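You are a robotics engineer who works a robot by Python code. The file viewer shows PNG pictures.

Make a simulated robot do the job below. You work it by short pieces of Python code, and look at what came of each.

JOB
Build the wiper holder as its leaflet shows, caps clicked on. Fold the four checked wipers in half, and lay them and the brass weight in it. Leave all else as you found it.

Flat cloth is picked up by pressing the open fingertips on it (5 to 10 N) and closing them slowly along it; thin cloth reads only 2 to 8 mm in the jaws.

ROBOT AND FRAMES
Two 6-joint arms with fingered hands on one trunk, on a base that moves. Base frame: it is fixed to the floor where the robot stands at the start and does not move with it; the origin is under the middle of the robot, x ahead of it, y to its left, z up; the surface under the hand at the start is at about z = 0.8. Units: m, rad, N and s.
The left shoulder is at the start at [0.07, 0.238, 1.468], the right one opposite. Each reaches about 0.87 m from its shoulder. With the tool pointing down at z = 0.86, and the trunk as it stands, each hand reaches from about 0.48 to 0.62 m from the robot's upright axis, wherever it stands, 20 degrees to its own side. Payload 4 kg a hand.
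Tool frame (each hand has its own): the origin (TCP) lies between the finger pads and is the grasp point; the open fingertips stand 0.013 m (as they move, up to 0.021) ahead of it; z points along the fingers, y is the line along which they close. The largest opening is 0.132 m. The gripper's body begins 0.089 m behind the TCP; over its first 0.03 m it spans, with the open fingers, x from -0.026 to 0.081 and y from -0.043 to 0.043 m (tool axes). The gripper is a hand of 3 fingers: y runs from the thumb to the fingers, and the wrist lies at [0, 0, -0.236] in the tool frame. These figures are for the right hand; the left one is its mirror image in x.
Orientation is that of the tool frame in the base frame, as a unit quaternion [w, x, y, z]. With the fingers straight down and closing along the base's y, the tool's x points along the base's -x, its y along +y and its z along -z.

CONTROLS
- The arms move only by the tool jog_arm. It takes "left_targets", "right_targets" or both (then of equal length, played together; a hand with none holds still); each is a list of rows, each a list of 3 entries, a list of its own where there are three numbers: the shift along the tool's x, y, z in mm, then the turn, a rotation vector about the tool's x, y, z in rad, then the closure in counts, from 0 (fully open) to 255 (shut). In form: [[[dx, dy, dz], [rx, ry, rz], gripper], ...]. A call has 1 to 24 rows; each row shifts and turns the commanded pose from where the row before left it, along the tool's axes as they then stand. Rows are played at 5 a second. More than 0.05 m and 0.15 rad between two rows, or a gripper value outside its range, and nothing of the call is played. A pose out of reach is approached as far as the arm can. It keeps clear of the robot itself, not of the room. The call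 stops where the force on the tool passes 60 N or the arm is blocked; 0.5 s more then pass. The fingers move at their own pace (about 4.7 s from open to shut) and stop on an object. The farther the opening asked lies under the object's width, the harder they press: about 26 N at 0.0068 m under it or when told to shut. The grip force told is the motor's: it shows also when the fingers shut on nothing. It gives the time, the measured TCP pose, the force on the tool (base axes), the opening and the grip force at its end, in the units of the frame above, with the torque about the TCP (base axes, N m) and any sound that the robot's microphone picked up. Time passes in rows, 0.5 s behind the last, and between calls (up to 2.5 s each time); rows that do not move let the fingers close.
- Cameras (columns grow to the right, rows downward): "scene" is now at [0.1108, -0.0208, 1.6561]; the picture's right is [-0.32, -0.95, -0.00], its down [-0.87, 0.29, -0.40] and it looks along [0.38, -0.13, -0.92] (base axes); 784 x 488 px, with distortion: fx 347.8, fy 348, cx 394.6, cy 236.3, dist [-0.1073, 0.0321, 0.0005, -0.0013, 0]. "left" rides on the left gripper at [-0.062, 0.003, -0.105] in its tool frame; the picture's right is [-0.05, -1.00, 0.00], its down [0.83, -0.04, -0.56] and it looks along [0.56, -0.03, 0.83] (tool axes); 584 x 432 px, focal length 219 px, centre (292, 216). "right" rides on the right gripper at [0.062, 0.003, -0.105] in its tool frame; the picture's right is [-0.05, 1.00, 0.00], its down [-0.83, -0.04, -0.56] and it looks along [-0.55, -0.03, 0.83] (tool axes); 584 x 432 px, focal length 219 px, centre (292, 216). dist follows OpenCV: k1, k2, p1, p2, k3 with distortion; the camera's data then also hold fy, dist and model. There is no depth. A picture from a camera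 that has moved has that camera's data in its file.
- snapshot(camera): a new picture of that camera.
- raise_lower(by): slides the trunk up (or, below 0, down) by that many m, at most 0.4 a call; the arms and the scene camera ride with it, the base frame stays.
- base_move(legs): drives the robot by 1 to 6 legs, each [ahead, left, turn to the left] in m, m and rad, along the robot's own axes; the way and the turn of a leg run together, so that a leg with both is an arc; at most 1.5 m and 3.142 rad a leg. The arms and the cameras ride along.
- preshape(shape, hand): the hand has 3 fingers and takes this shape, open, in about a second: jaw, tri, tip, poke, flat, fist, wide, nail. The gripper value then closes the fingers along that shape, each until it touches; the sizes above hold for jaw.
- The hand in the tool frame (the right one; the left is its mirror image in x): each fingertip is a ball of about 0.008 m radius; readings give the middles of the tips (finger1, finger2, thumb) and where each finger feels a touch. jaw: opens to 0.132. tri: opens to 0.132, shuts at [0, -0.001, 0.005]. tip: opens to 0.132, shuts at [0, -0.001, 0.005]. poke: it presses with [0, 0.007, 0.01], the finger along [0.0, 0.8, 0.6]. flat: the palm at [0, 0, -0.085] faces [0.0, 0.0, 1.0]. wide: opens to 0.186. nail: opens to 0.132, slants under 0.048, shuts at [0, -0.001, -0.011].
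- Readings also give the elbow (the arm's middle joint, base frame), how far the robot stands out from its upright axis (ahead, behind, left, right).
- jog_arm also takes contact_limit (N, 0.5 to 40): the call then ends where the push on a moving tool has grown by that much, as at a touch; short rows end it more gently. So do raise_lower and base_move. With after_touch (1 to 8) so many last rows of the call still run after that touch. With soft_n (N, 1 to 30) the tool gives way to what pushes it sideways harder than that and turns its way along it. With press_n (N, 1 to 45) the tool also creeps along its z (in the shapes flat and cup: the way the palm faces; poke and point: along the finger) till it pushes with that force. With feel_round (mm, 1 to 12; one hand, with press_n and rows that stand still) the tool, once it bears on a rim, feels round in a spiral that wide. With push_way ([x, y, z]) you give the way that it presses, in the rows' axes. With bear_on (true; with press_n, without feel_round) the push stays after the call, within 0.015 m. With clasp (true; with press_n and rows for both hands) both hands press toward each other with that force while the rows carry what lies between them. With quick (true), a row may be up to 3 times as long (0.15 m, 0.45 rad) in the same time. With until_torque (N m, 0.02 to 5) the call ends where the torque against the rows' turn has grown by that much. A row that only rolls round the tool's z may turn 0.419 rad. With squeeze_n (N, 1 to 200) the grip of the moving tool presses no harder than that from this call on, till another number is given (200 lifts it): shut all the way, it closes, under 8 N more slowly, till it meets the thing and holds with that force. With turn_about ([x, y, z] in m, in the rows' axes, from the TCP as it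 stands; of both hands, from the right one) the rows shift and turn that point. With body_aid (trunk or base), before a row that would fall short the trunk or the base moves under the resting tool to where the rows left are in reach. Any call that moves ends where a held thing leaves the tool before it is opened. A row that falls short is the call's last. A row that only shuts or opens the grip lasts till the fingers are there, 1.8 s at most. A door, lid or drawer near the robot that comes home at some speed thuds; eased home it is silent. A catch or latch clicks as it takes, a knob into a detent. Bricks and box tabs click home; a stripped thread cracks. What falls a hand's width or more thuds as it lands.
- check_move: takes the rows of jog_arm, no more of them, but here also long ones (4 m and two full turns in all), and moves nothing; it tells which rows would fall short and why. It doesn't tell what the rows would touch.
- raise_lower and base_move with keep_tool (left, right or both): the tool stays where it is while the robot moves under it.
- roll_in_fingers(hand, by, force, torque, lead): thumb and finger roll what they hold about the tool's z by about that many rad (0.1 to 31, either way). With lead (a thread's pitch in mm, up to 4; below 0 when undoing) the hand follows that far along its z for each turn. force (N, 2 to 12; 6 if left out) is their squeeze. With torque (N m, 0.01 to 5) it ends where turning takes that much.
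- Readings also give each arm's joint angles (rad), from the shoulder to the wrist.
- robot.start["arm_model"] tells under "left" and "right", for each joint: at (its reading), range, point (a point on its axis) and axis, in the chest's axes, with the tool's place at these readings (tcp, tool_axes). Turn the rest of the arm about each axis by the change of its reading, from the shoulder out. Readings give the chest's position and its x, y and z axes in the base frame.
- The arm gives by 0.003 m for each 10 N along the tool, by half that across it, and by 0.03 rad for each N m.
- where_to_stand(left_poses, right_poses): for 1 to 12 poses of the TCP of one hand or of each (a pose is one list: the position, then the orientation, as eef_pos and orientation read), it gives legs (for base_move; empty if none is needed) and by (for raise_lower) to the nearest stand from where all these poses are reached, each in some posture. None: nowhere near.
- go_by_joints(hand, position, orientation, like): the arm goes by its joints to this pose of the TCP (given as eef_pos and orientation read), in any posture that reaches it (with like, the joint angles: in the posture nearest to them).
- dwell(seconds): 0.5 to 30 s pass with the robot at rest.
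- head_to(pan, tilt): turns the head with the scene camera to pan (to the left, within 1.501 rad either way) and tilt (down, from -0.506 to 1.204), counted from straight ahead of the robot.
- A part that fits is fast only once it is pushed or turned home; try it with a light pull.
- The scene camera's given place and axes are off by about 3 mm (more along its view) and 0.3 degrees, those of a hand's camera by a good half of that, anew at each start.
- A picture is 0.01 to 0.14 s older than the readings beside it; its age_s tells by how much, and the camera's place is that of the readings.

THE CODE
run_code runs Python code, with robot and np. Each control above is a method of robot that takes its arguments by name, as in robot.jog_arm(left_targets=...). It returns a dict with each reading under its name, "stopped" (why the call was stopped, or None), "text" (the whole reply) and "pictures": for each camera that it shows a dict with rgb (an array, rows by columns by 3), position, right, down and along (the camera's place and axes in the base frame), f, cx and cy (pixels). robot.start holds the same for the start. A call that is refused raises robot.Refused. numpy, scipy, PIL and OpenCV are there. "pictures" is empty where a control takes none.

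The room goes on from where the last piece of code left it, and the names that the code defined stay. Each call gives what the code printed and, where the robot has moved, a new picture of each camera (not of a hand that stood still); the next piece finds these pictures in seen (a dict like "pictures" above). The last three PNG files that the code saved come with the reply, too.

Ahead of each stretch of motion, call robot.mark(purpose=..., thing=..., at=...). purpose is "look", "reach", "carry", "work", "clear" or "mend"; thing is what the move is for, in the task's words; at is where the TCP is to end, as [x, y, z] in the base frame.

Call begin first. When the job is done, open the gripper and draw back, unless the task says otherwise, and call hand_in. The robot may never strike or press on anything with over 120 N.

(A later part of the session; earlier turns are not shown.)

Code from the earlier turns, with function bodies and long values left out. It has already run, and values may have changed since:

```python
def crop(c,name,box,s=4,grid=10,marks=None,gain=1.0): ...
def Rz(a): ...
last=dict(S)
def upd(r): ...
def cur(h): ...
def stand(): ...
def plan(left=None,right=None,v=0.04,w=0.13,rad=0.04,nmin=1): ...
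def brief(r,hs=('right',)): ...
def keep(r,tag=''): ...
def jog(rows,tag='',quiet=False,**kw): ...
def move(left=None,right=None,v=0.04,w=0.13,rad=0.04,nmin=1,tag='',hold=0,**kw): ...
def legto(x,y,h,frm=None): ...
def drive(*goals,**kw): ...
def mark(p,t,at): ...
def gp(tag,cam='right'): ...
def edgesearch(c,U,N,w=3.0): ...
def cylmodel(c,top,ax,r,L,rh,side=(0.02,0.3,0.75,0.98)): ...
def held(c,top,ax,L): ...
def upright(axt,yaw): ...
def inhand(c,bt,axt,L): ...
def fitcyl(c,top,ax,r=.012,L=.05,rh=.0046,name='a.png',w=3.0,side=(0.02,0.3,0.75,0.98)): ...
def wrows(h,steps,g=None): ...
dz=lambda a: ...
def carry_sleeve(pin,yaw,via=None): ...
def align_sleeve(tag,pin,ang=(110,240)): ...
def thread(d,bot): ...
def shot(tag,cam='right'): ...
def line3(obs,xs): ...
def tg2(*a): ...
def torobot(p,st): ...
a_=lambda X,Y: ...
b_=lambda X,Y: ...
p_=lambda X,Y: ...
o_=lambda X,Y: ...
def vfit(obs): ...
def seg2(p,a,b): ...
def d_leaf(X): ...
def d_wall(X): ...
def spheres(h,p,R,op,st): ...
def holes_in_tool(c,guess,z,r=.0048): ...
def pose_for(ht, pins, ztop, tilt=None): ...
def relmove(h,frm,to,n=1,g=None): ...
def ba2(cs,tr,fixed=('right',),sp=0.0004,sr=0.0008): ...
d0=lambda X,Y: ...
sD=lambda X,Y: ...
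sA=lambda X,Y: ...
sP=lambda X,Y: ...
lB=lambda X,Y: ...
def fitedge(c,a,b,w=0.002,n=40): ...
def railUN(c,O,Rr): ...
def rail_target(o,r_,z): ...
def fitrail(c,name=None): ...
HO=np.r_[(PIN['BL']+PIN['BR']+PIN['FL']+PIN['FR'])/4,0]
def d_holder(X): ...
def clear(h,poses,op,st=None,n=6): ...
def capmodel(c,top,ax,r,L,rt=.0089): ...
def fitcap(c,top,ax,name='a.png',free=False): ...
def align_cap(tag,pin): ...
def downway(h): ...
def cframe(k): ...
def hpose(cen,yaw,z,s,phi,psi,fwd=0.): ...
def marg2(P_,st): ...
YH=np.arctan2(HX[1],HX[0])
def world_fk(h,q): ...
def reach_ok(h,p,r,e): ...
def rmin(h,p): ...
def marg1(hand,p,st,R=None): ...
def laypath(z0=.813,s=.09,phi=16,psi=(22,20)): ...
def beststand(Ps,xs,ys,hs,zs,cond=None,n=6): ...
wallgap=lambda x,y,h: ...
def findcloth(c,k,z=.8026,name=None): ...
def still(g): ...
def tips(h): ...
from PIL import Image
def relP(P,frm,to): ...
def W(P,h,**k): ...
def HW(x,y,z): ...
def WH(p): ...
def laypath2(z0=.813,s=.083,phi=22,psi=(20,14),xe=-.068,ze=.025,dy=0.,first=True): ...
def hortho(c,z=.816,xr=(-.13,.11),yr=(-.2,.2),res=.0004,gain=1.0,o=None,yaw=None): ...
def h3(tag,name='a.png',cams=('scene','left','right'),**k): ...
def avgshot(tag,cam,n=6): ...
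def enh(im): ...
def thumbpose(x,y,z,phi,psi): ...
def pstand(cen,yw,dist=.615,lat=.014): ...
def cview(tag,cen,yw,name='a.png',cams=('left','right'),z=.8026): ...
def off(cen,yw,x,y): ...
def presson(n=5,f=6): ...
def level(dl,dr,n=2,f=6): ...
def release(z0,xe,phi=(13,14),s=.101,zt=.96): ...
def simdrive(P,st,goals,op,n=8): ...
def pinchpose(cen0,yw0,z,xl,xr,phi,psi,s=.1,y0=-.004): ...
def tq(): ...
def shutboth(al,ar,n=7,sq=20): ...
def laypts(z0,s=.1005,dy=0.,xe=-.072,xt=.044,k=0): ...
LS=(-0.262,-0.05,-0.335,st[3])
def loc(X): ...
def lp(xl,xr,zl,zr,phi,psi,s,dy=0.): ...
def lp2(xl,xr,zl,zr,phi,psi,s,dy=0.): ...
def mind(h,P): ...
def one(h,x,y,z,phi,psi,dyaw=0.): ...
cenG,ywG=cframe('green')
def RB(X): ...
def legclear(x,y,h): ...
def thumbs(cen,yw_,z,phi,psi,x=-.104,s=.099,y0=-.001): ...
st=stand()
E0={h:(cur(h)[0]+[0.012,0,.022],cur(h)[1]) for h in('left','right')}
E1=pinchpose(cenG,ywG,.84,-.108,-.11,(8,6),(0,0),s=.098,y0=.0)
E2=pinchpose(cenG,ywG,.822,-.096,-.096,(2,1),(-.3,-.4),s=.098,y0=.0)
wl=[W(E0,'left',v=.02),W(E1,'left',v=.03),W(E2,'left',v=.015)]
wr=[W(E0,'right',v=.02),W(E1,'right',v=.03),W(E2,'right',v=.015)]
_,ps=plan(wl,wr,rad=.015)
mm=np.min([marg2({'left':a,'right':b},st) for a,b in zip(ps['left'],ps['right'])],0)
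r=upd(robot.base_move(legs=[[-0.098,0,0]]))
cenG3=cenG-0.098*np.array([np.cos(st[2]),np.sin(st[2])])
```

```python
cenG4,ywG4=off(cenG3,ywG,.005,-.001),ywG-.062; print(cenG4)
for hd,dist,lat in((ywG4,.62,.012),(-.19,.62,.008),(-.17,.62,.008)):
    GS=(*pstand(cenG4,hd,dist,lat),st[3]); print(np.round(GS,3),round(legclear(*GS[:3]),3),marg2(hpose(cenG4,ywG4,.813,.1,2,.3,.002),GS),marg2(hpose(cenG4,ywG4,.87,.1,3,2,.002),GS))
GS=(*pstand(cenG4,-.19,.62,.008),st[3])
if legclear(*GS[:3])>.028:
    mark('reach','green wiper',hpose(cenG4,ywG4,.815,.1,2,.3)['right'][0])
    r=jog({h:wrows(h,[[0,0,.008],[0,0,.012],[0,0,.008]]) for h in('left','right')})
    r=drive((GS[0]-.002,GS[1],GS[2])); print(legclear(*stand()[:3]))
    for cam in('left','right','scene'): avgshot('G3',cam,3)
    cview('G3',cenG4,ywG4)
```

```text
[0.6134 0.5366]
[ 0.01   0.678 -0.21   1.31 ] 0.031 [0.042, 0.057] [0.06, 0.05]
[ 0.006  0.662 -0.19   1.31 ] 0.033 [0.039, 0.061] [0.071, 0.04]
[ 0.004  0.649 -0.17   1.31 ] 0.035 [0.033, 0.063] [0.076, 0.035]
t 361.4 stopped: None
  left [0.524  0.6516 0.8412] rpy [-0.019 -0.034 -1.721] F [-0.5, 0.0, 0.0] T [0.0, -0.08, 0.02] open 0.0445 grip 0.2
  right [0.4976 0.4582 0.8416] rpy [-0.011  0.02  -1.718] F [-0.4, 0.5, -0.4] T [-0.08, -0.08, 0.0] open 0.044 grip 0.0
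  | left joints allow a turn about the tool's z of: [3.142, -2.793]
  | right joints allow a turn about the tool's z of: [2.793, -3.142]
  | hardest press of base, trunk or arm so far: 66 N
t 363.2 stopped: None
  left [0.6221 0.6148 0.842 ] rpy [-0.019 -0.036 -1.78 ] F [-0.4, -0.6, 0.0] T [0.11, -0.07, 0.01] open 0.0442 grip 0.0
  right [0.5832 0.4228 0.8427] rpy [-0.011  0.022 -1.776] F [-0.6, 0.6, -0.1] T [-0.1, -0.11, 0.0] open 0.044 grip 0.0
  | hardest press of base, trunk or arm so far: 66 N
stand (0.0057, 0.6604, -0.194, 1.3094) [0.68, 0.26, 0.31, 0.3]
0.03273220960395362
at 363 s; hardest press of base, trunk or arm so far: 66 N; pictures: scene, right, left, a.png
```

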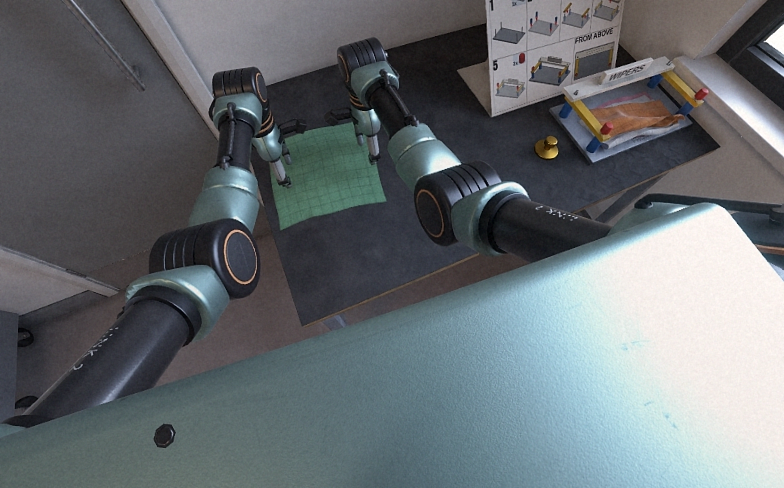

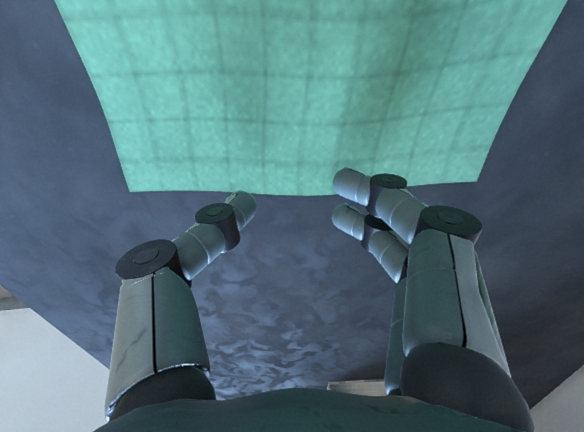

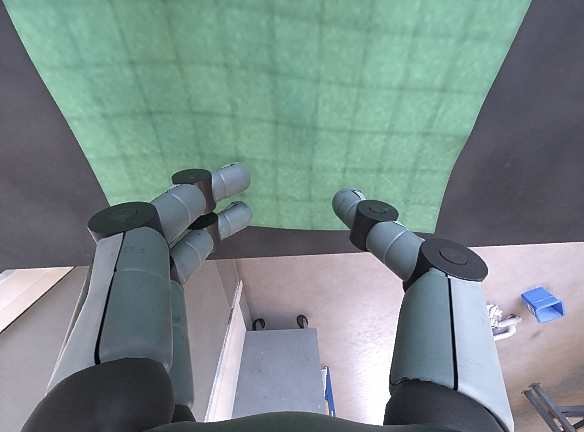

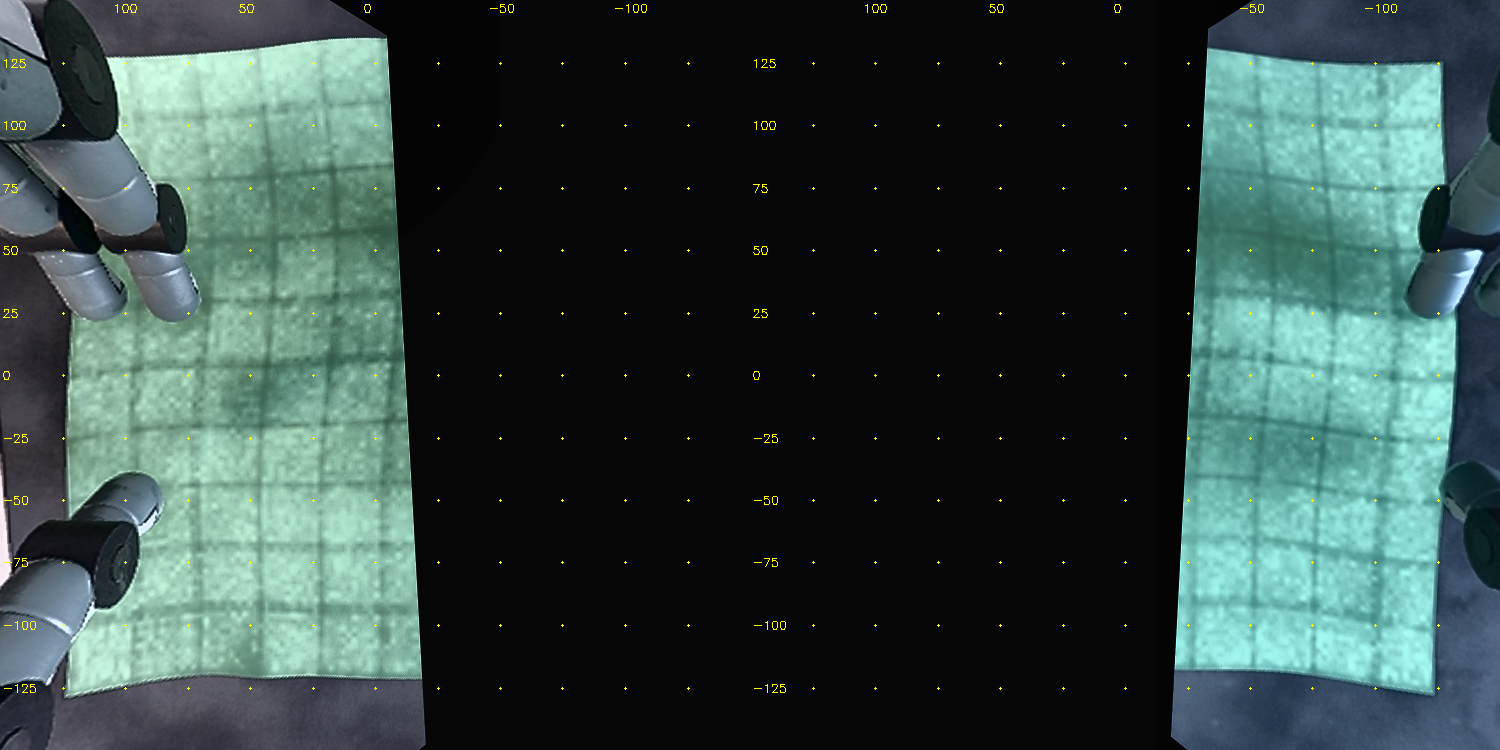

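```python
st=stand(); yw=ywG4
Pb=pinchpose(cenG4,ywG4,.822,.004,.005,(1,1),(-.1,.1))
print(marg2(Pb,st),marg2(pinchpose(cenG4,ywG4,.812,.004,.005,(1,1),(-.1,.1)),st))
mark('reach','green wiper',Pb['right'][0])
Pa={h:(Pb[h][0]+[0,0,.012],Pb[h][1]) for h in Pb}
r=move([W(Pa,'left',g=166),W(Pb,'left')],[W(Pa,'right',g=166),W(Pb,'right')],v=.012,rad=.008)
t0=tq(); r=presson(); t1=tq()
for h in t0: print(h,'lever',round(-(t1[h][1]-t0[h][1])/(t1[h][0][2]-t0[h][0][2]),4))
print([l for l in r['text'].split('\n') if 'touch' in l or 'fingertips' in l or 'leant' in l])
```

```text
[0.039, 0.058] [0.027, 0.046]
t 364.5 stopped: None
  left [0.638  0.6295 0.8216] rpy [-0.004 -0.012 -1.775] F [-0.2, -0.3, 0.2] T [0.04, -0.04, 0.01] open 0.0457 grip 0.0
  right [0.5967 0.4336 0.8217] rpy [-0.     0.016 -1.776] F [-0.5, 0.7, -0.2] T [-0.1, -0.09, 0.01] open 0.0462 grip 0.1
  | left joints allow a turn about the tool's z of: [3.142, -2.793]
  | right joints allow a turn about the tool's z of: [2.793, -3.142]
  | hardest press of base, trunk or arm so far: 66 N
t 365.7 stopped: None
  left [0.638  0.6298 0.8141] rpy [ 0.003 -0.013 -1.773] F [-0.4, 1.1, 6.0] T [0.05, -0.11, 0.04] open 0.0462 grip 0.1
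  right [0.5979 0.434  0.8152] rpy [ 0.009  0.014 -1.776] F [-0.8, 0.3, 4.7] T [-0.19, -0.23, -0.02] open 0.0467 grip 0.1
  | left joints allow a turn about the tool's z of: [3.142, -2.793]
  | right joints allow a turn about the tool's z of: [2.793, -3.142]
  | hardest press of base, trunk or arm so far: 66 N
left lever 0.0114
right lever 0.0318
['left_fingertips: [[-0.0115, 0.0305, 0.0042], [0.0119, 0.0305, 0.0052], [-0.0003, -0.032, 0.0043]]', 'right_fingertips: [[0.012, 0.0309, 0.005], [-0.0119, 0.0307, 0.0056], [0.0004, -0.0324, 0.0036]]']
at 366 s; hardest press of base, trunk or arm so far: 66 N; pictures: scene, right, left
```

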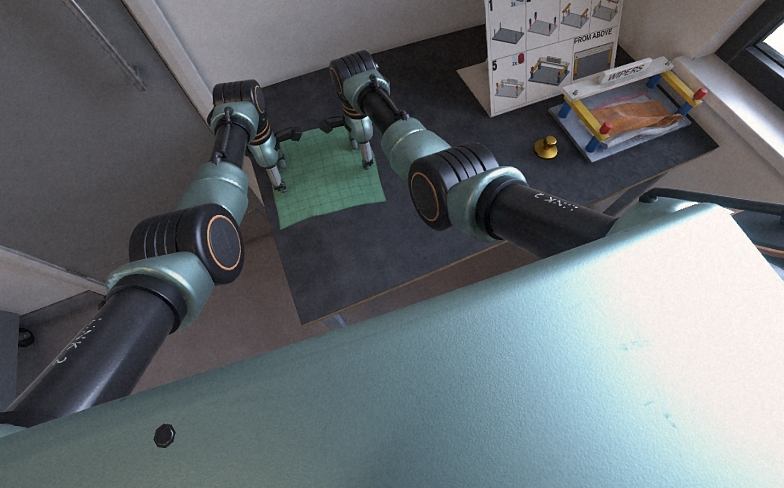

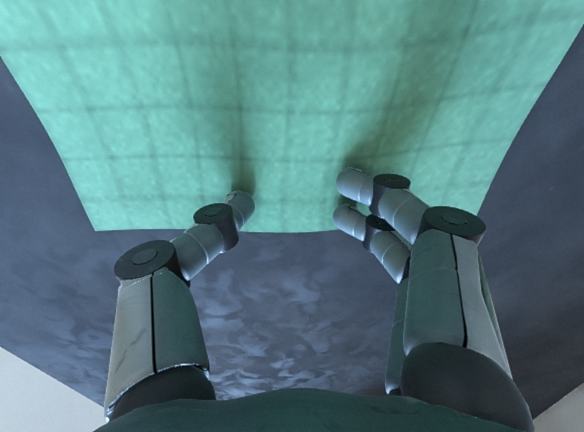

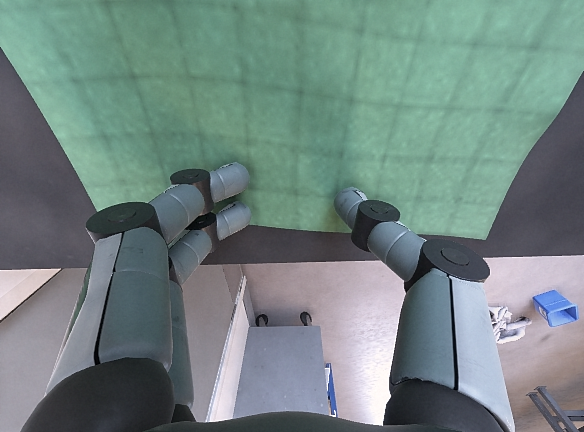

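```python
import inspect
robot.mark(purpose='work',thing='green checked wiper',at=[0.618,0.532,0.814])
r=shutboth(0.0,0.3)
print(r['stopped'], last['left_opening'], last['right_opening'], last['left_grasp_force'], last['right_grasp_force'])
for c in('left','right'): avgshot('g5',c,3)
cview('g5',cenG4,ywG4)
```

```text
t 370.6 stopped: None
  left [0.6369 0.6287 0.8123] rpy [-0.001 -0.014 -1.775] F [-1.7, -0.7, 6.6] T [0.04, -0.03, 0.0] open 0.005 grip 19.9
  right [0.5974 0.4345 0.8152] rpy [ 0.013  0.016 -1.776] F [-0.1, 1.0, 5.4] T [-0.05, -0.13, 0.01] open 0.0018 grip 19.8
  | left joints allow a turn about the tool's z of: [3.142, -2.793]
  | right joints allow a turn about the tool's z of: [2.793, -3.142]
  | hardest press of base, trunk or arm so far: 66 N
['left_mean force: [-0.34, -0.1, 5.65]', 'left_fingertips: [[-0.0125, -0.0032, 0.0014], [0.0126, 0.0123, 0.0027], [-0.0008, -0.0038, -0.0002]]', 'right_mean force: [-0.64, 0.88, 6.06]', 'right_fingertips: [[0.0128, 0.0083, 0.0058], [-0.0121, 0.0131, 0.002], [0.0002, -0.0029, 0.0026]]']
None 0.005 0.0018 19.9 19.8
at 371 s; hardest press of base, trunk or arm so far: 66 N; pictures: scene, right, left, a.png
```

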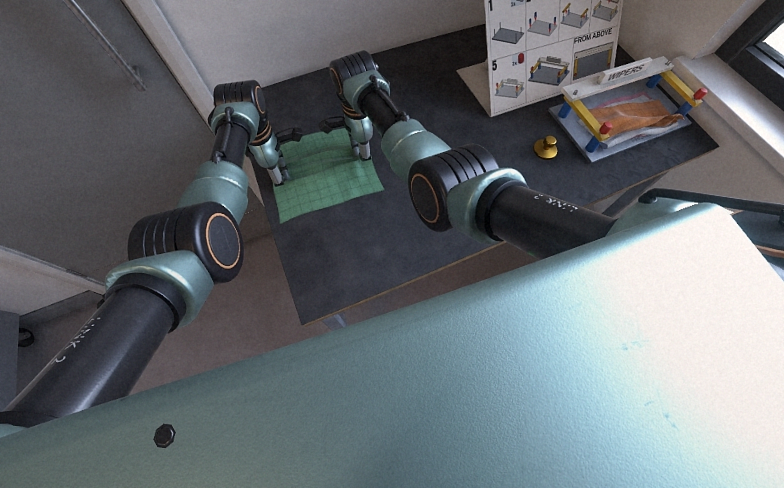

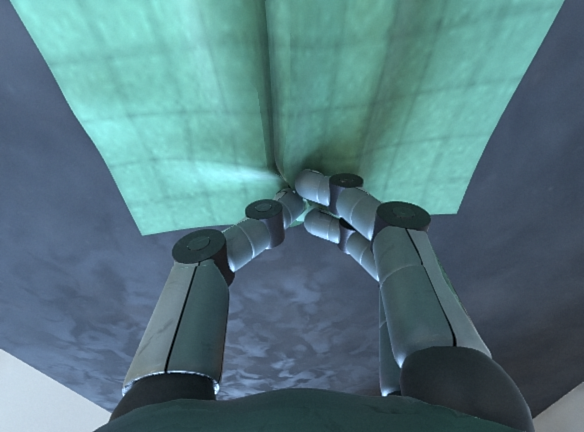

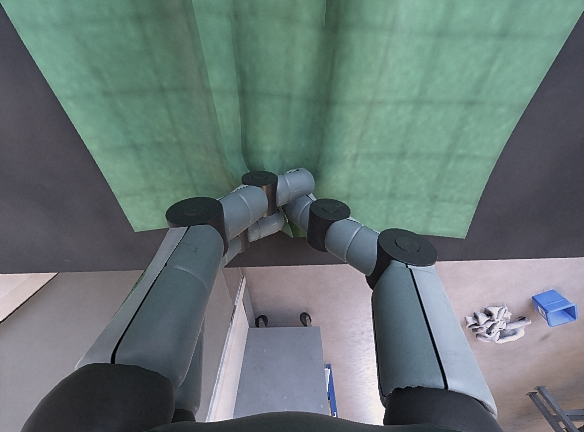

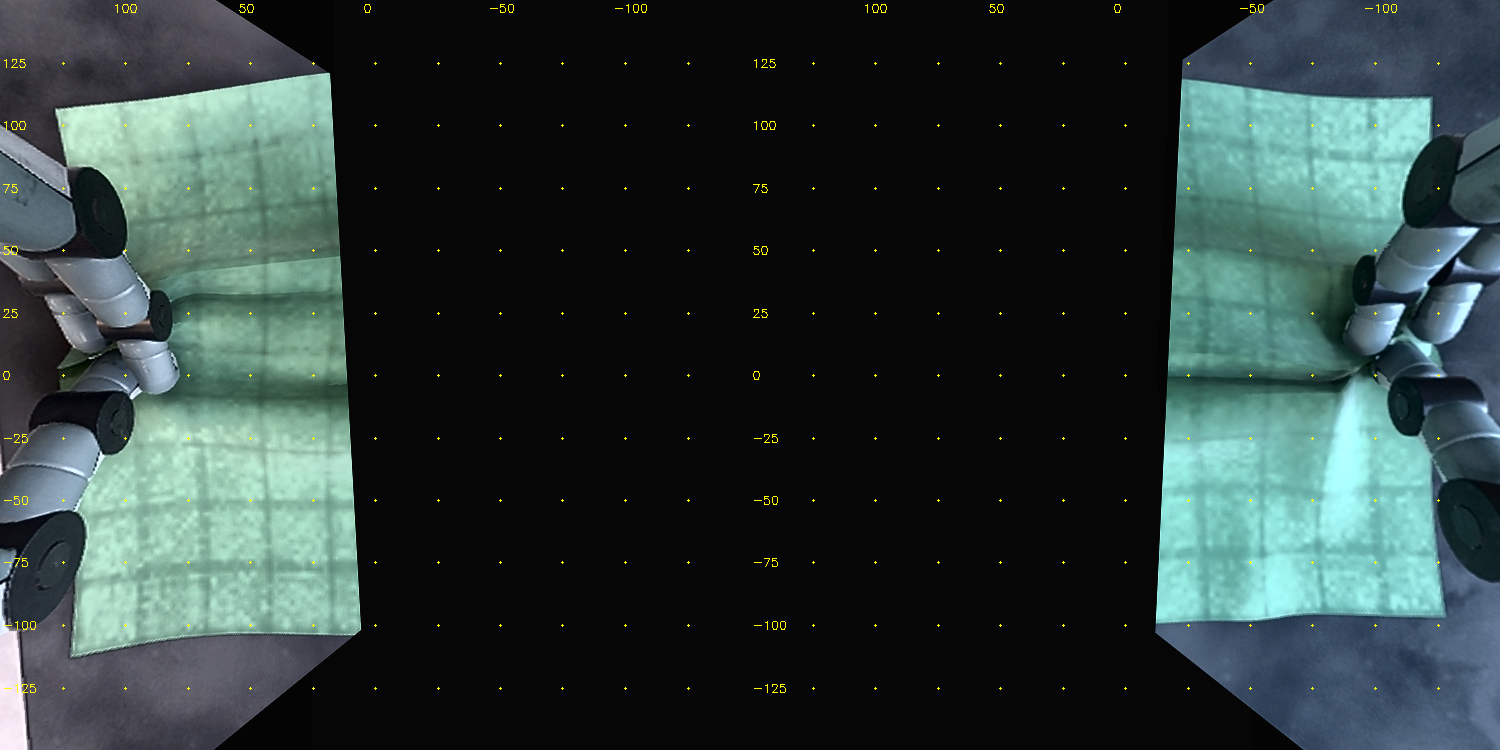

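```python
st=stand(); print(st)
pl=cur('left')[0]; pr=cur('right')[0]; cg=(pl+pr)/2; sg=np.linalg.norm((pl-pr)[:2])/2; ywg=np.arctan2((pl-pr)[1],(pl-pr)[0])-np.pi/2
print(cg,sg,ywg)
P1=hpose(cg,ywg,0.86,sg,(2,2),1,-0.004)
print(marg2(P1,st))
robot.mark(purpose='carry',thing='green checked wiper',at=[float(cg[0]),float(cg[1]),0.86])
r=move(left=[W(P1,'left',v=.015)],right=[W(P1,'right',v=.015)])
print(r['stopped'], last['left_opening'], last['right_opening'], last['left_grasp_force'], last['right_grasp_force'],last['left_fingertips'],last['right_fingertips'])
```

```text
(0.0057, 0.6604, -0.194, 1.3094)
[0.6172 0.5316 0.8137] 0.09908820565536548 -0.20066125828503822
[0.069, 0.044]
t 372.2 stopped: None
  left [0.633  0.6305 0.8565] rpy [ 0.019 -0.034 -1.777] F [-0.5, -0.1, 0.1] T [0.0, -0.08, 0.01] open 0.0 grip 20.2
  right [0.5933 0.435  0.8567] rpy [ 0.012  0.034 -1.77 ] F [-0.7, 0.8, -0.5] T [-0.11, -0.13, -0.02] open 0.0 grip 20.0
  | left joints allow a turn about the tool's z of: [3.142, -2.793]
  | right joints allow a turn about the tool's z of: [2.793, -3.142]
  | hardest press of base, trunk or arm so far: 66 N
None 0.0 0.0 20.2 20.0 [[-0.0113, -0.0027, 0.003], [0.0121, 0.0101, 0.0037], [0.0005, -0.0029, 0.0004]] [[0.0124, 0.0094, 0.007], [-0.0119, 0.0123, 0.0002], [0.0009, -0.0013, 0.0032]]
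at 372 s; hardest press of base, trunk or arm so far: 66 N; pictures: scene, right, left
```

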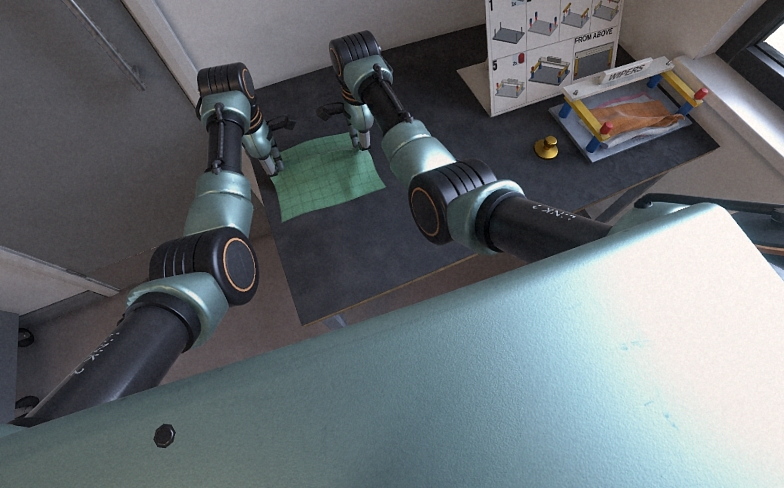

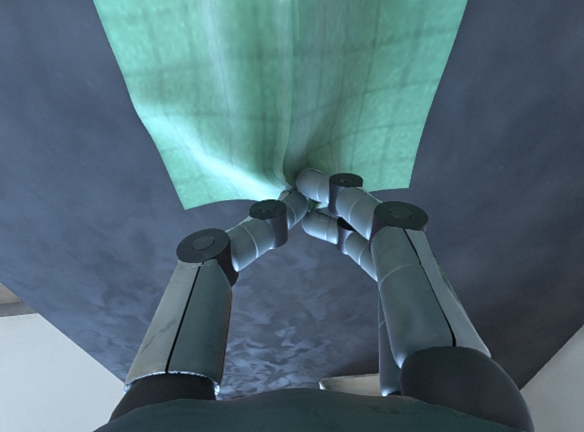

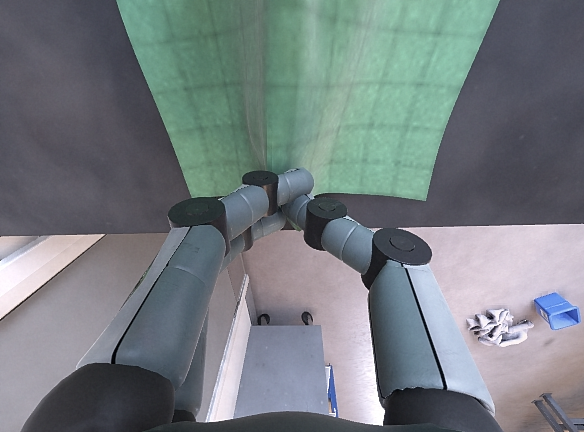

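```python
for c in('left','right','scene'): avgshot('g6',c,4)
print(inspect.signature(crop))
S=gp('g6','scene'); L=gp('g6','left')
im=Image.fromarray(enh(S['rgb'][110:240,240:410])).resize((1190,910),Image.BICUBIC); im.save('a.png')
im=Image.fromarray(enh(L['rgb'][100:280,170:450])).resize((1260,810),Image.BICUBIC); im.save('b.png')
cview('g6',cenG4,ywG4,name='c.png')
```

```text
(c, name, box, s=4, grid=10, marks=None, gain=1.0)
at 375 s; hardest press of base, trunk or arm so far: 66 N; pictures: a.png, b.png, c.png
```

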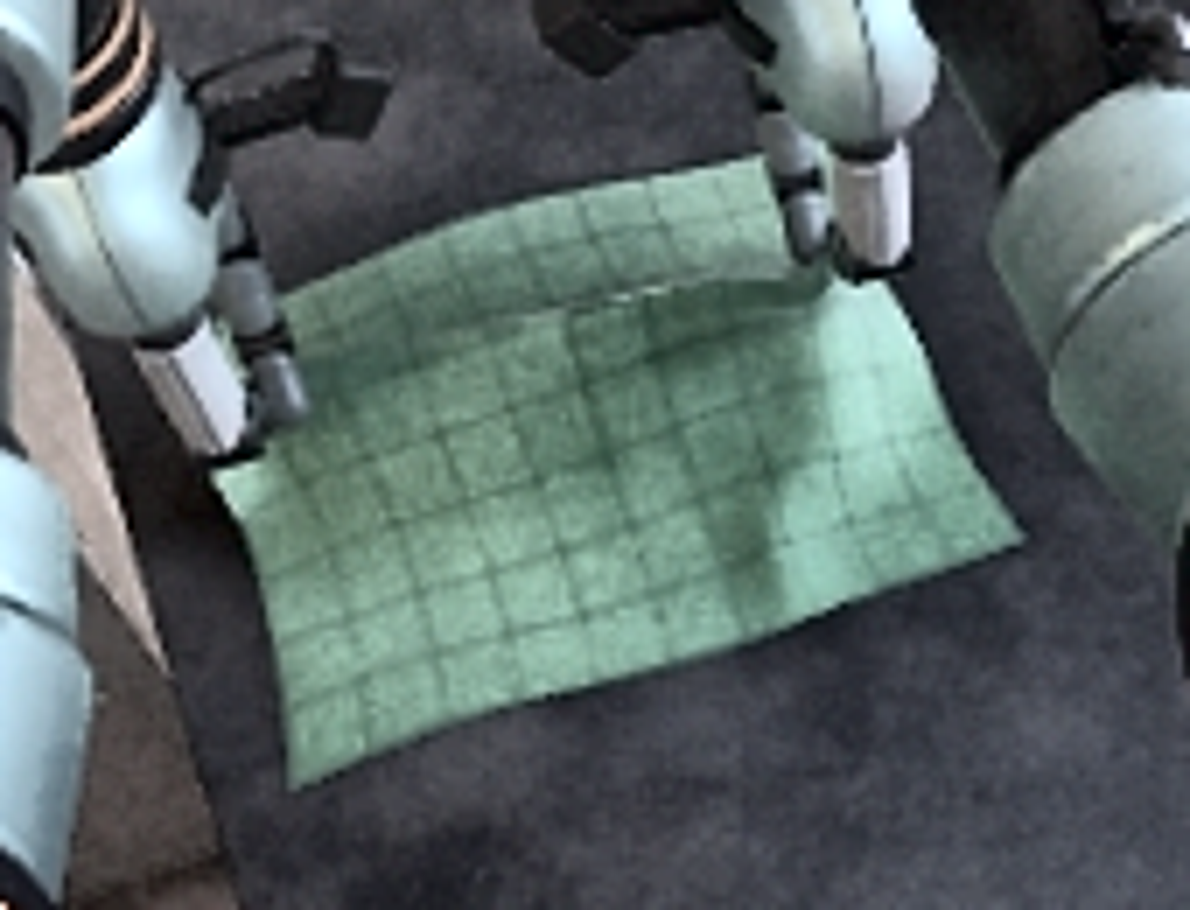

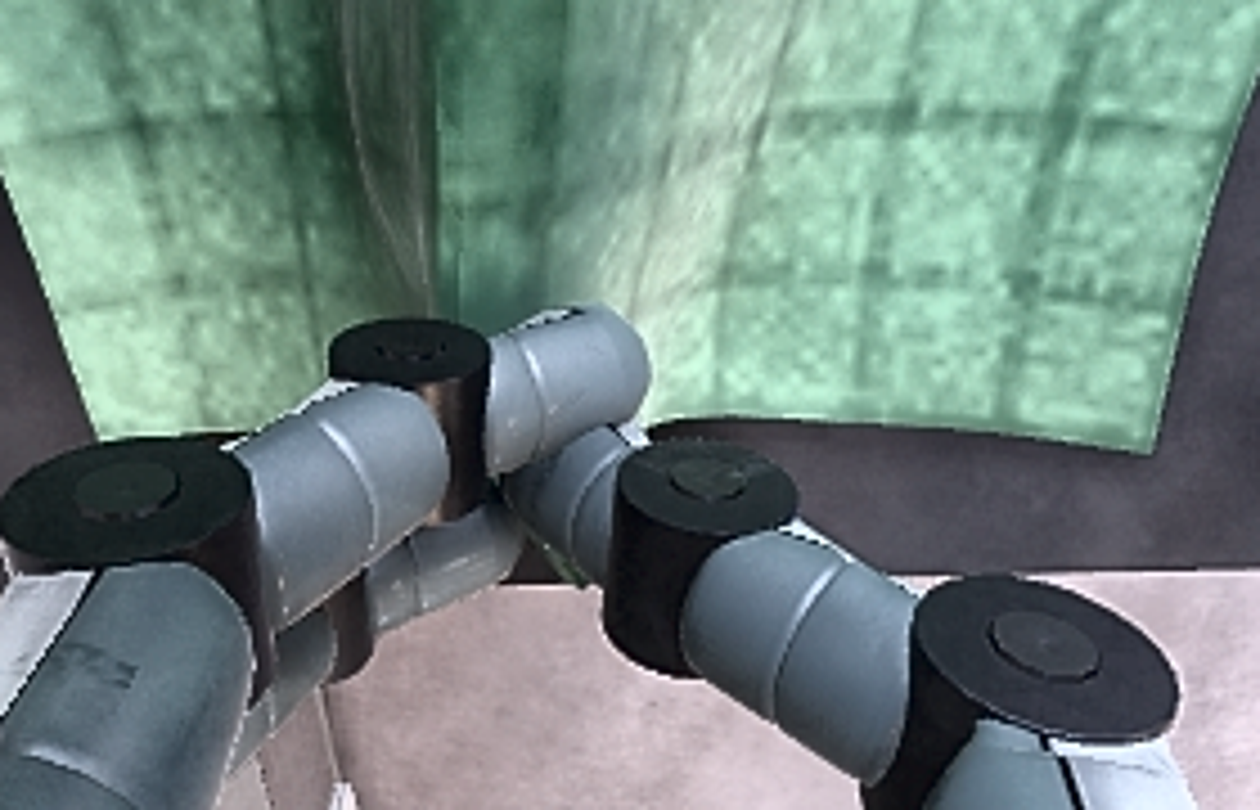

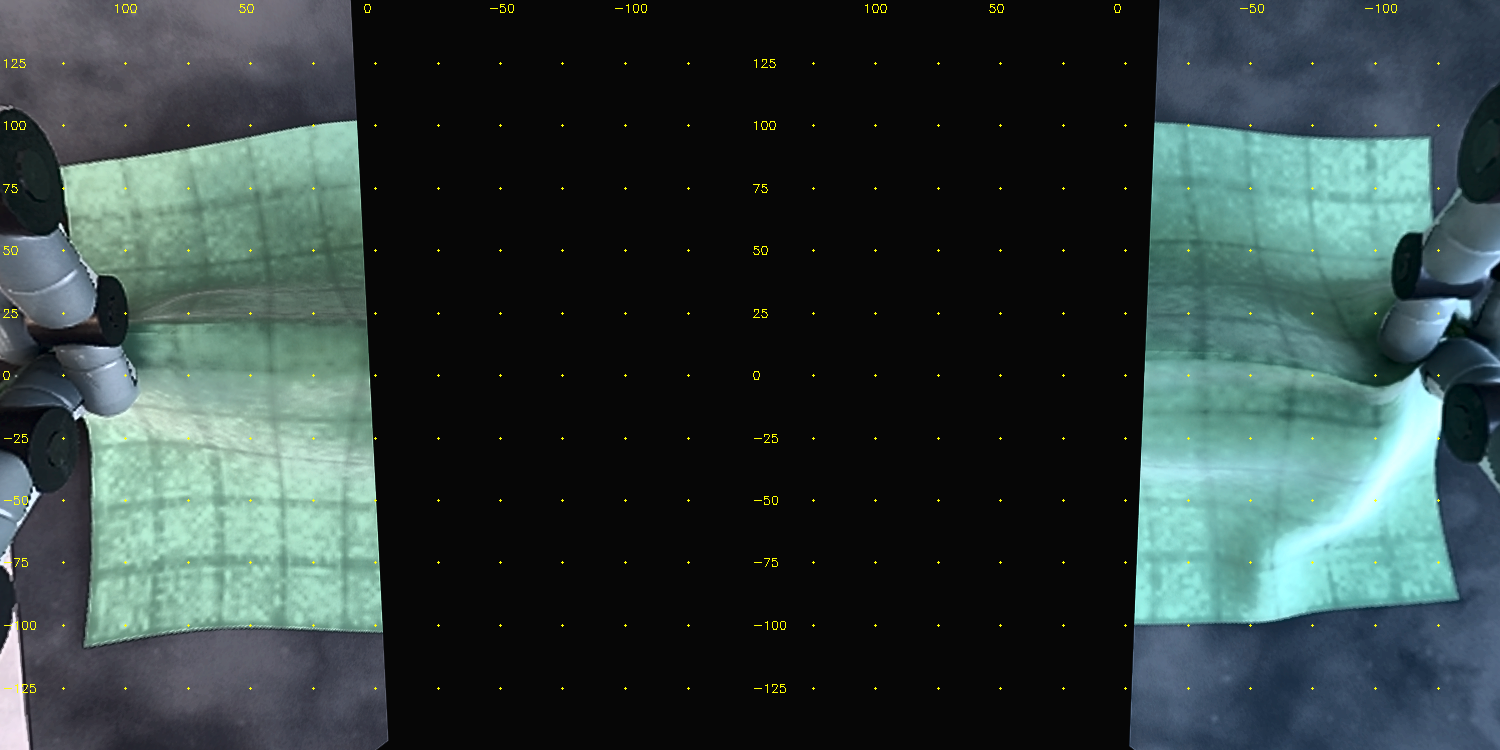

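```python
st=stand(); print(LS)
Pe=hpose(HO,YH,1.05,sg+.0005,(7,7),12,-0.016); Pc=relP(Pe,LS,st)
print(Pc['left'][0],Pc['right'][0],marg2(Pc,st))
cm=(Pc['left'][0]+Pc['right'][0])/2; ywc=YH+st[2]-LS[2]; print(cm,ywc,ywg)
P2=hpose(off(cg,ywg,-0.008,0),ywg+0.2*(ywc-ywg),0.94,sg,(5,5),4,0)
print(marg2(P2,st))
via0=(st[0]-0.11*np.cos(st[2]),st[1]-0.11*np.sin(st[2])-0.03,st[2])
print(via0, legclear(*via0))
for goals in ([via0,(-0.20,0.29,-0.15),LS[:3]],[(-0.20,0.33,-0.15),LS[:3]]):
    simdrive(Pc,st,goals,0,n=5); print()
    frm=st[:3]; cl=[]
    for g in goals:
        a,b,th=legto(*g,frm=frm)
        for t in np.linspace(0,1,11)[1:]:
            tt=th*t; V=np.eye(2)*t if abs(th)<1e-6 else np.array([[np.sin(tt),-(1-np.cos(tt))],[1-np.cos(tt),np.sin(tt)]])/th
            xy=np.array(frm[:2])+Rz(frm[2])[:2,:2]@V@np.array([a,b]); cl.append(np.round(legclear(*xy,frm[2]+tt),3))
        frm=g
    print(cl)
```

```text
(-0.262, -0.05, -0.335, 1.3094)
[0.6514 0.665  1.05  ] [0.6564 0.4659 1.05  ] [0.069, 0.063]
[0.6539 0.5654 1.05  ] 0.024767815440189855 -0.20066125828503822
[0.033, 0.038]
(np.float64(-0.10233650400812964), np.float64(0.6516063929630432), -0.194) 0.13704677198131282
([-0.02, 0.66, -0.19], (0.28, 'wall', 'right', 'pip'), [0.63, 0.46, 1.05])
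([-0.04, 0.66, -0.19], (0.301, 'wall', 'right', 'pip'), [0.61, 0.46, 1.05])
([-0.06, 0.66, -0.19], (0.322, 'wall', 'right', 'pip'), [0.59, 0.46, 1.05])
([-0.08, 0.65, -0.19], (0.344, 'wall', 'right', 'pip'), [0.57, 0.46, 1.05])
([-0.1, 0.65, -0.19], (0.365, 'wall', 'right', 'pip'), [0.55, 0.46, 1.05])
([-0.12, 0.58, -0.19], (0.319, 'leaf', 'right', 'pip'), [0.53, 0.39, 1.05])
([-0.14, 0.51, -0.18], (0.269, 'leaf', 'right', 'dip'), [0.51, 0.32, 1.05])
([-0.16, 0.44, -0.17], (0.227, 'leaf', 'right', 'dip'), [0.49, 0.26, 1.05])
([-0.18, 0.36, -0.16], (0.198, 'leaf', 'right', 'dip'), [0.48, 0.19, 1.05])
([-0.2, 0.29, -0.15], (0.187, 'leaf', 'right', 'tip'), [0.46, 0.12, 1.05])
([-0.21, 0.22, -0.19], (0.171, 'holder', 'right', 'tip'), [0.44, 0.03, 1.05])
([-0.22, 0.15, -0.22], (0.141, 'holder', 'right', 'tip'), [0.43, -0.06, 1.05])
([-0.23, 0.08, -0.26], (0.123, 'holder', 'right', 'tip'), [0.41, -0.15, 1.05])
([-0.24, 0.02, -0.3], (0.128, 'holder', 'right', 'tip'), [0.38, -0.24, 1.05])
([-0.26, -0.05, -0.34], (0.123, 'wall', 'right', 'wrist'), [0.35, -0.33, 1.05])

[np.float64(0.043), np.float64(0.054), np.float64(0.064), np.float64(0.075), np.float64(0.085), np.float64(0.095), np.float64(0.106), np.float64(0.116), np.float64(0.127), np.float64(0.137), np.float64(0.142), np.float64(0.15), np.float64(0.158), np.float64(0.171), np.float64(0.189), np.float64(0.211), np.float64(0.235), np.float64(0.262), np.float64(0.29), np.float64(0.32), np.float64(0.347), np.float64(0.377), np.float64(0.408), np.float64(0.44), np.float64(0.474), np.float64(0.509), np.float64(0.545), np.float64(0.581), np.float64(0.617), np.float64(0.654)]
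([-0.04, 0.6, -0.19], (0.292, 'wall', 'right', 'pip'), [0.62, 0.41, 1.05])
([-0.08, 0.53, -0.18], (0.264, 'leaf', 'right', 'mid'), [0.58, 0.35, 1.05])
([-0.12, 0.46, -0.17], (0.226, 'leaf', 'right', 'dip'), [0.54, 0.29, 1.05])
([-0.16, 0.4, -0.16], (0.202, 'leaf', 'right', 'dip'), [0.5, 0.23, 1.05])
([-0.2, 0.33, -0.15], (0.199, 'leaf', 'right', 'tip'), [0.46, 0.16, 1.05])
([-0.21, 0.25, -0.19], (0.19, 'holder', 'right', 'tip'), [0.45, 0.06, 1.05])
([-0.22, 0.18, -0.22], (0.144, 'holder', 'right', 'tip'), [0.43, -0.04, 1.05])
([-0.23, 0.1, -0.26], (0.124, 'holder', 'right', 'tip'), [0.41, -0.14, 1.05])
([-0.24, 0.02, -0.3], (0.128, 'holder', 'right', 'tip'), [0.38, -0.24, 1.05])
([-0.26, -0.05, -0.34], (0.123, 'wall', 'right', 'wrist'), [0.35, -0.33, 1.05])

[np.float64(0.048), np.float64(0.065), np.float64(0.083), np.float64(0.104), np.float64(0.13), np.float64(0.16), np.float64(0.192), np.float64(0.226), np.float64(0.26), np.float64(0.295), np.float64(0.323), np.float64(0.353), np.float64(0.386), np.float64(0.421), np.float64(0.457), np.float64(0.495), np.float64(0.534), np.float64(0.573), np.float64(0.614), np.float64(0.654)]
at 375 s; hardest press of base, trunk or arm so far: 66 N; pictures: none, as the robot has not moved
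```

```python
robot.mark(purpose='carry',thing='green checked wiper',at=[float(x) for x in HW(-0.016,0,1.05)])
r=move(left=[W(P2,'left',v=.02),W(Pc,'left',v=.025)],right=[W(P2,'right',v=.02),W(Pc,'right',v=.025)],rad=.03)
print(r['stopped'], last['left_opening'], last['right_opening'], last['left_grasp_force'], last['right_grasp_force'],last['left_fingertips'],last['right_fingertips'])
```

```text
t 377.9 stopped: None
  left [0.6519 0.6657 1.0504] rpy [ 0.207 -0.119 -1.572] F [-0.4, -0.4, 0.3] T [0.04, -0.06, 0.03] open 0.0 grip 19.6
  right [0.6559 0.4654 1.0505] rpy [ 0.21   0.12  -1.524] F [-0.7, 0.9, -0.6] T [-0.1, -0.13, -0.05] open 0.0 grip 20.1
  | left joints allow a turn about the tool's z of: [3.142, -2.618]
  | right joints allow a turn about the tool's z of: [2.967, -2.967]
  | hardest press of base, trunk or arm so far: 66 N
None 0.0 0.0 19.6 20.1 [[-0.0113, -0.0027, 0.003], [0.0122, 0.0111, 0.0043], [0.0005, -0.0029, 0.0004]] [[0.0125, 0.0099, 0.0075], [-0.0115, 0.0107, 0.0023], [0.0002, 0.0003, 0.0037]]
at 378 s; hardest press of base, trunk or arm so far: 66 N; pictures: scene, right, left
```

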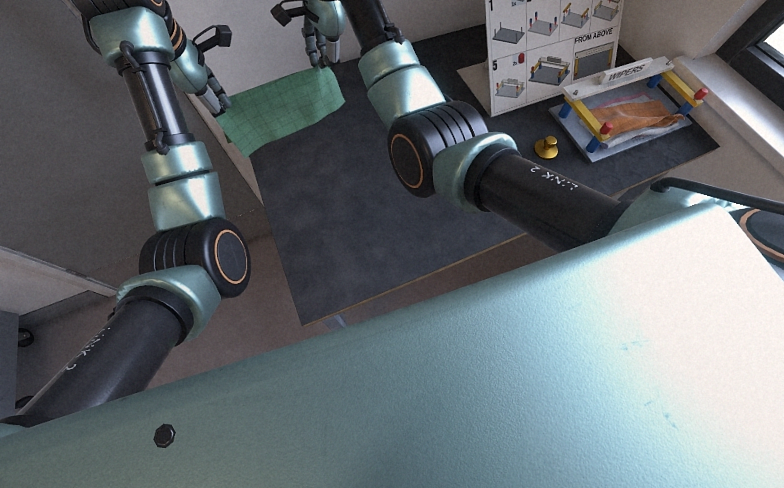

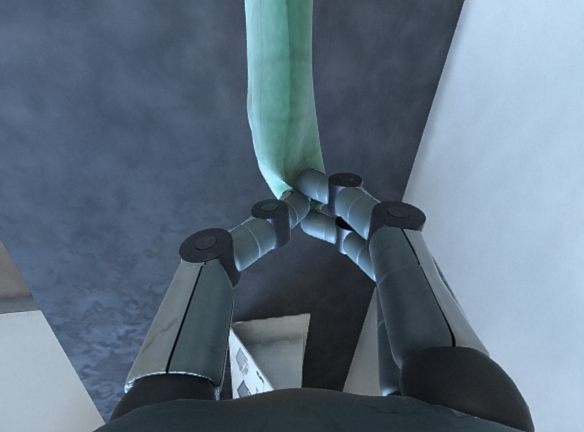

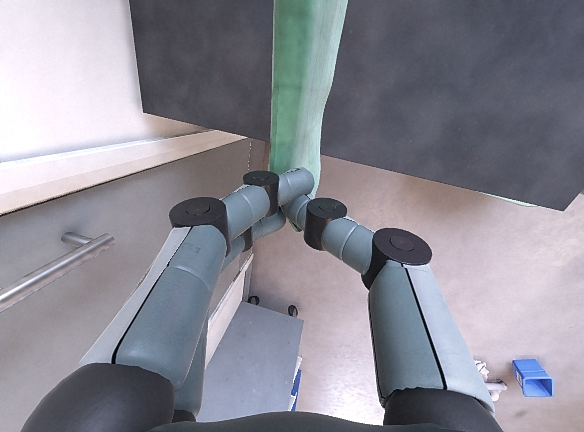

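```python
avgshot('g7','scene',3)
r=drive((-0.20,0.33,-0.15),LS[:3])
print(r['stopped'], last['left_opening'], last['right_opening'], last['left_grasp_force'], last['right_grasp_force'])
print(WH(cur('left')[0]),WH(cur('right')[0]), last['head pan, tilt'])
```

```text
t 383.7 stopped: None
  left [ 0.3842 -0.1229  1.0497] rpy [ 0.207 -0.123 -1.722] F [-0.3, 0.0, -0.1] T [-0.02, -0.04, 0.01] open 0.0 grip 19.9
  right [ 0.3584 -0.3216  1.0508] rpy [ 0.213  0.119 -1.674] F [-0.4, 1.1, -0.3] T [-0.13, -0.09, -0.04] open 0.0 grip 20.0
  | hardest press of base, trunk or arm so far: 66 N
stand (-0.2548, -0.0305, -0.343, 1.3094) [0.73, 0.27, 0.31, 0.3]
None 0.0 0.0 19.9 20.0
[-0.0114  0.1135  1.0497] [-0.014  -0.0868  1.0508] [-0.326, 1.154]
at 384 s; hardest press of base, trunk or arm so far: 66 N; pictures: scene, right, left
```

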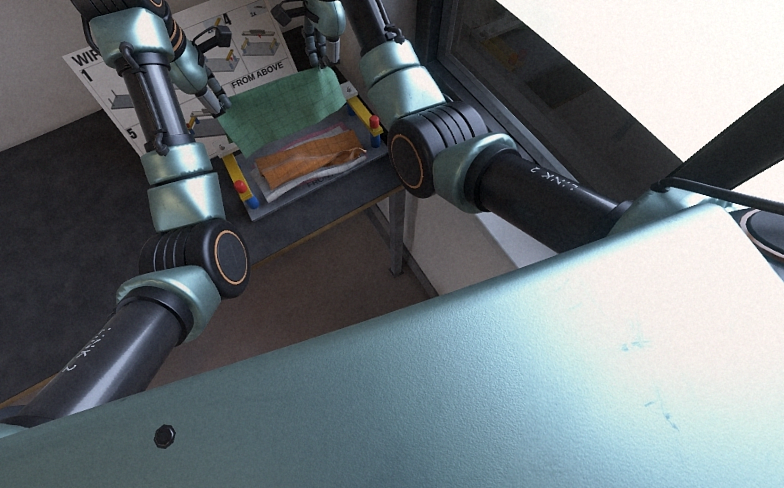

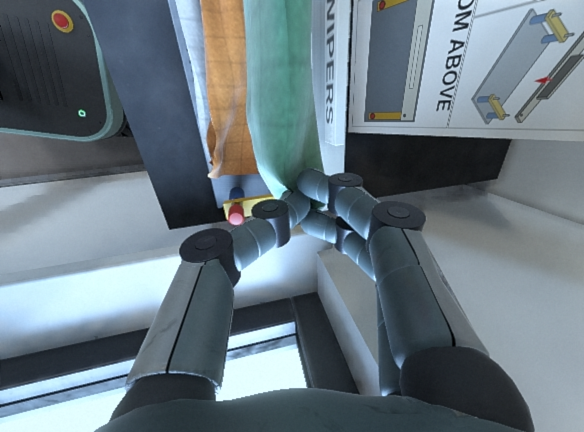

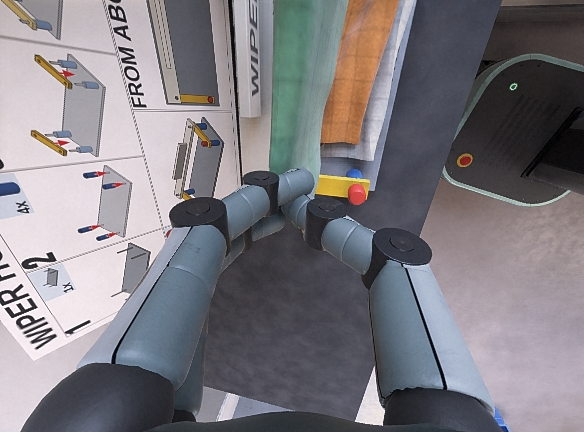

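```python
for c in('left','right','scene'): avgshot('g8',c,4)
S=gp('g8','scene')
im=Image.fromarray(enh(S['rgb'][50:230,200:410])).resize((1260,1080),Image.BICUBIC); im.save('a.png')
st=stand()
def chk(P): return marg2(P,st),mind('left',P),mind('right',P)
for a in [(-.01,-.01,1.0,1.0,(5,6),15),(.03,.03,.975,.975,(3,7),20),(.048,.048,.965,.965,(2,8),24),(.048,.048,.945,.945,(2,8),24),(.02,.02,.937,.937,(5,8),20),(-.005,-.005,.92,.92,(8,9),16),(-.04,-.04,.897,.897,(11,11),12),(-.068,-.068,.875,.875,(13,12),10)]:
    print(a,chk(lp(*a,sg+.0005)))
```

```text
(-0.01, -0.01, 1.0, 1.0, (5, 6), 15) ([0.018, 0.065], np.float64(0.0953), np.float64(0.0892))
(0.03, 0.03, 0.975, 0.975, (3, 7), 20) ([0.047, 0.097], np.float64(0.0534), np.float64(0.0479))
(0.048, 0.048, 0.965, 0.965, (2, 8), 24) ([0.045, 0.092], np.float64(0.0359), np.float64(0.0349))
(0.048, 0.048, 0.945, 0.945, (2, 8), 24) ([0.044, 0.078], np.float64(0.0188), np.float64(0.0154))
(0.02, 0.02, 0.937, 0.937, (5, 8), 20) ([0.031, 0.092], np.float64(0.0382), np.float64(0.0262))
(-0.005, -0.005, 0.92, 0.92, (8, 9), 16) ([0.029, 0.087], np.float64(0.0427), np.float64(0.0424))
(-0.04, -0.04, 0.897, 0.897, (11, 11), 12) ([0.005, 0.079], np.float64(0.0322), np.float64(0.033))
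(-0.068, -0.068, 0.875, 0.875, (13, 12), 10) ([-0.028, 0.064], np.float64(0.028), np.float64(0.0281))
at 385 s; hardest press of base, trunk or arm so far: 66 N; pictures: a.png
```

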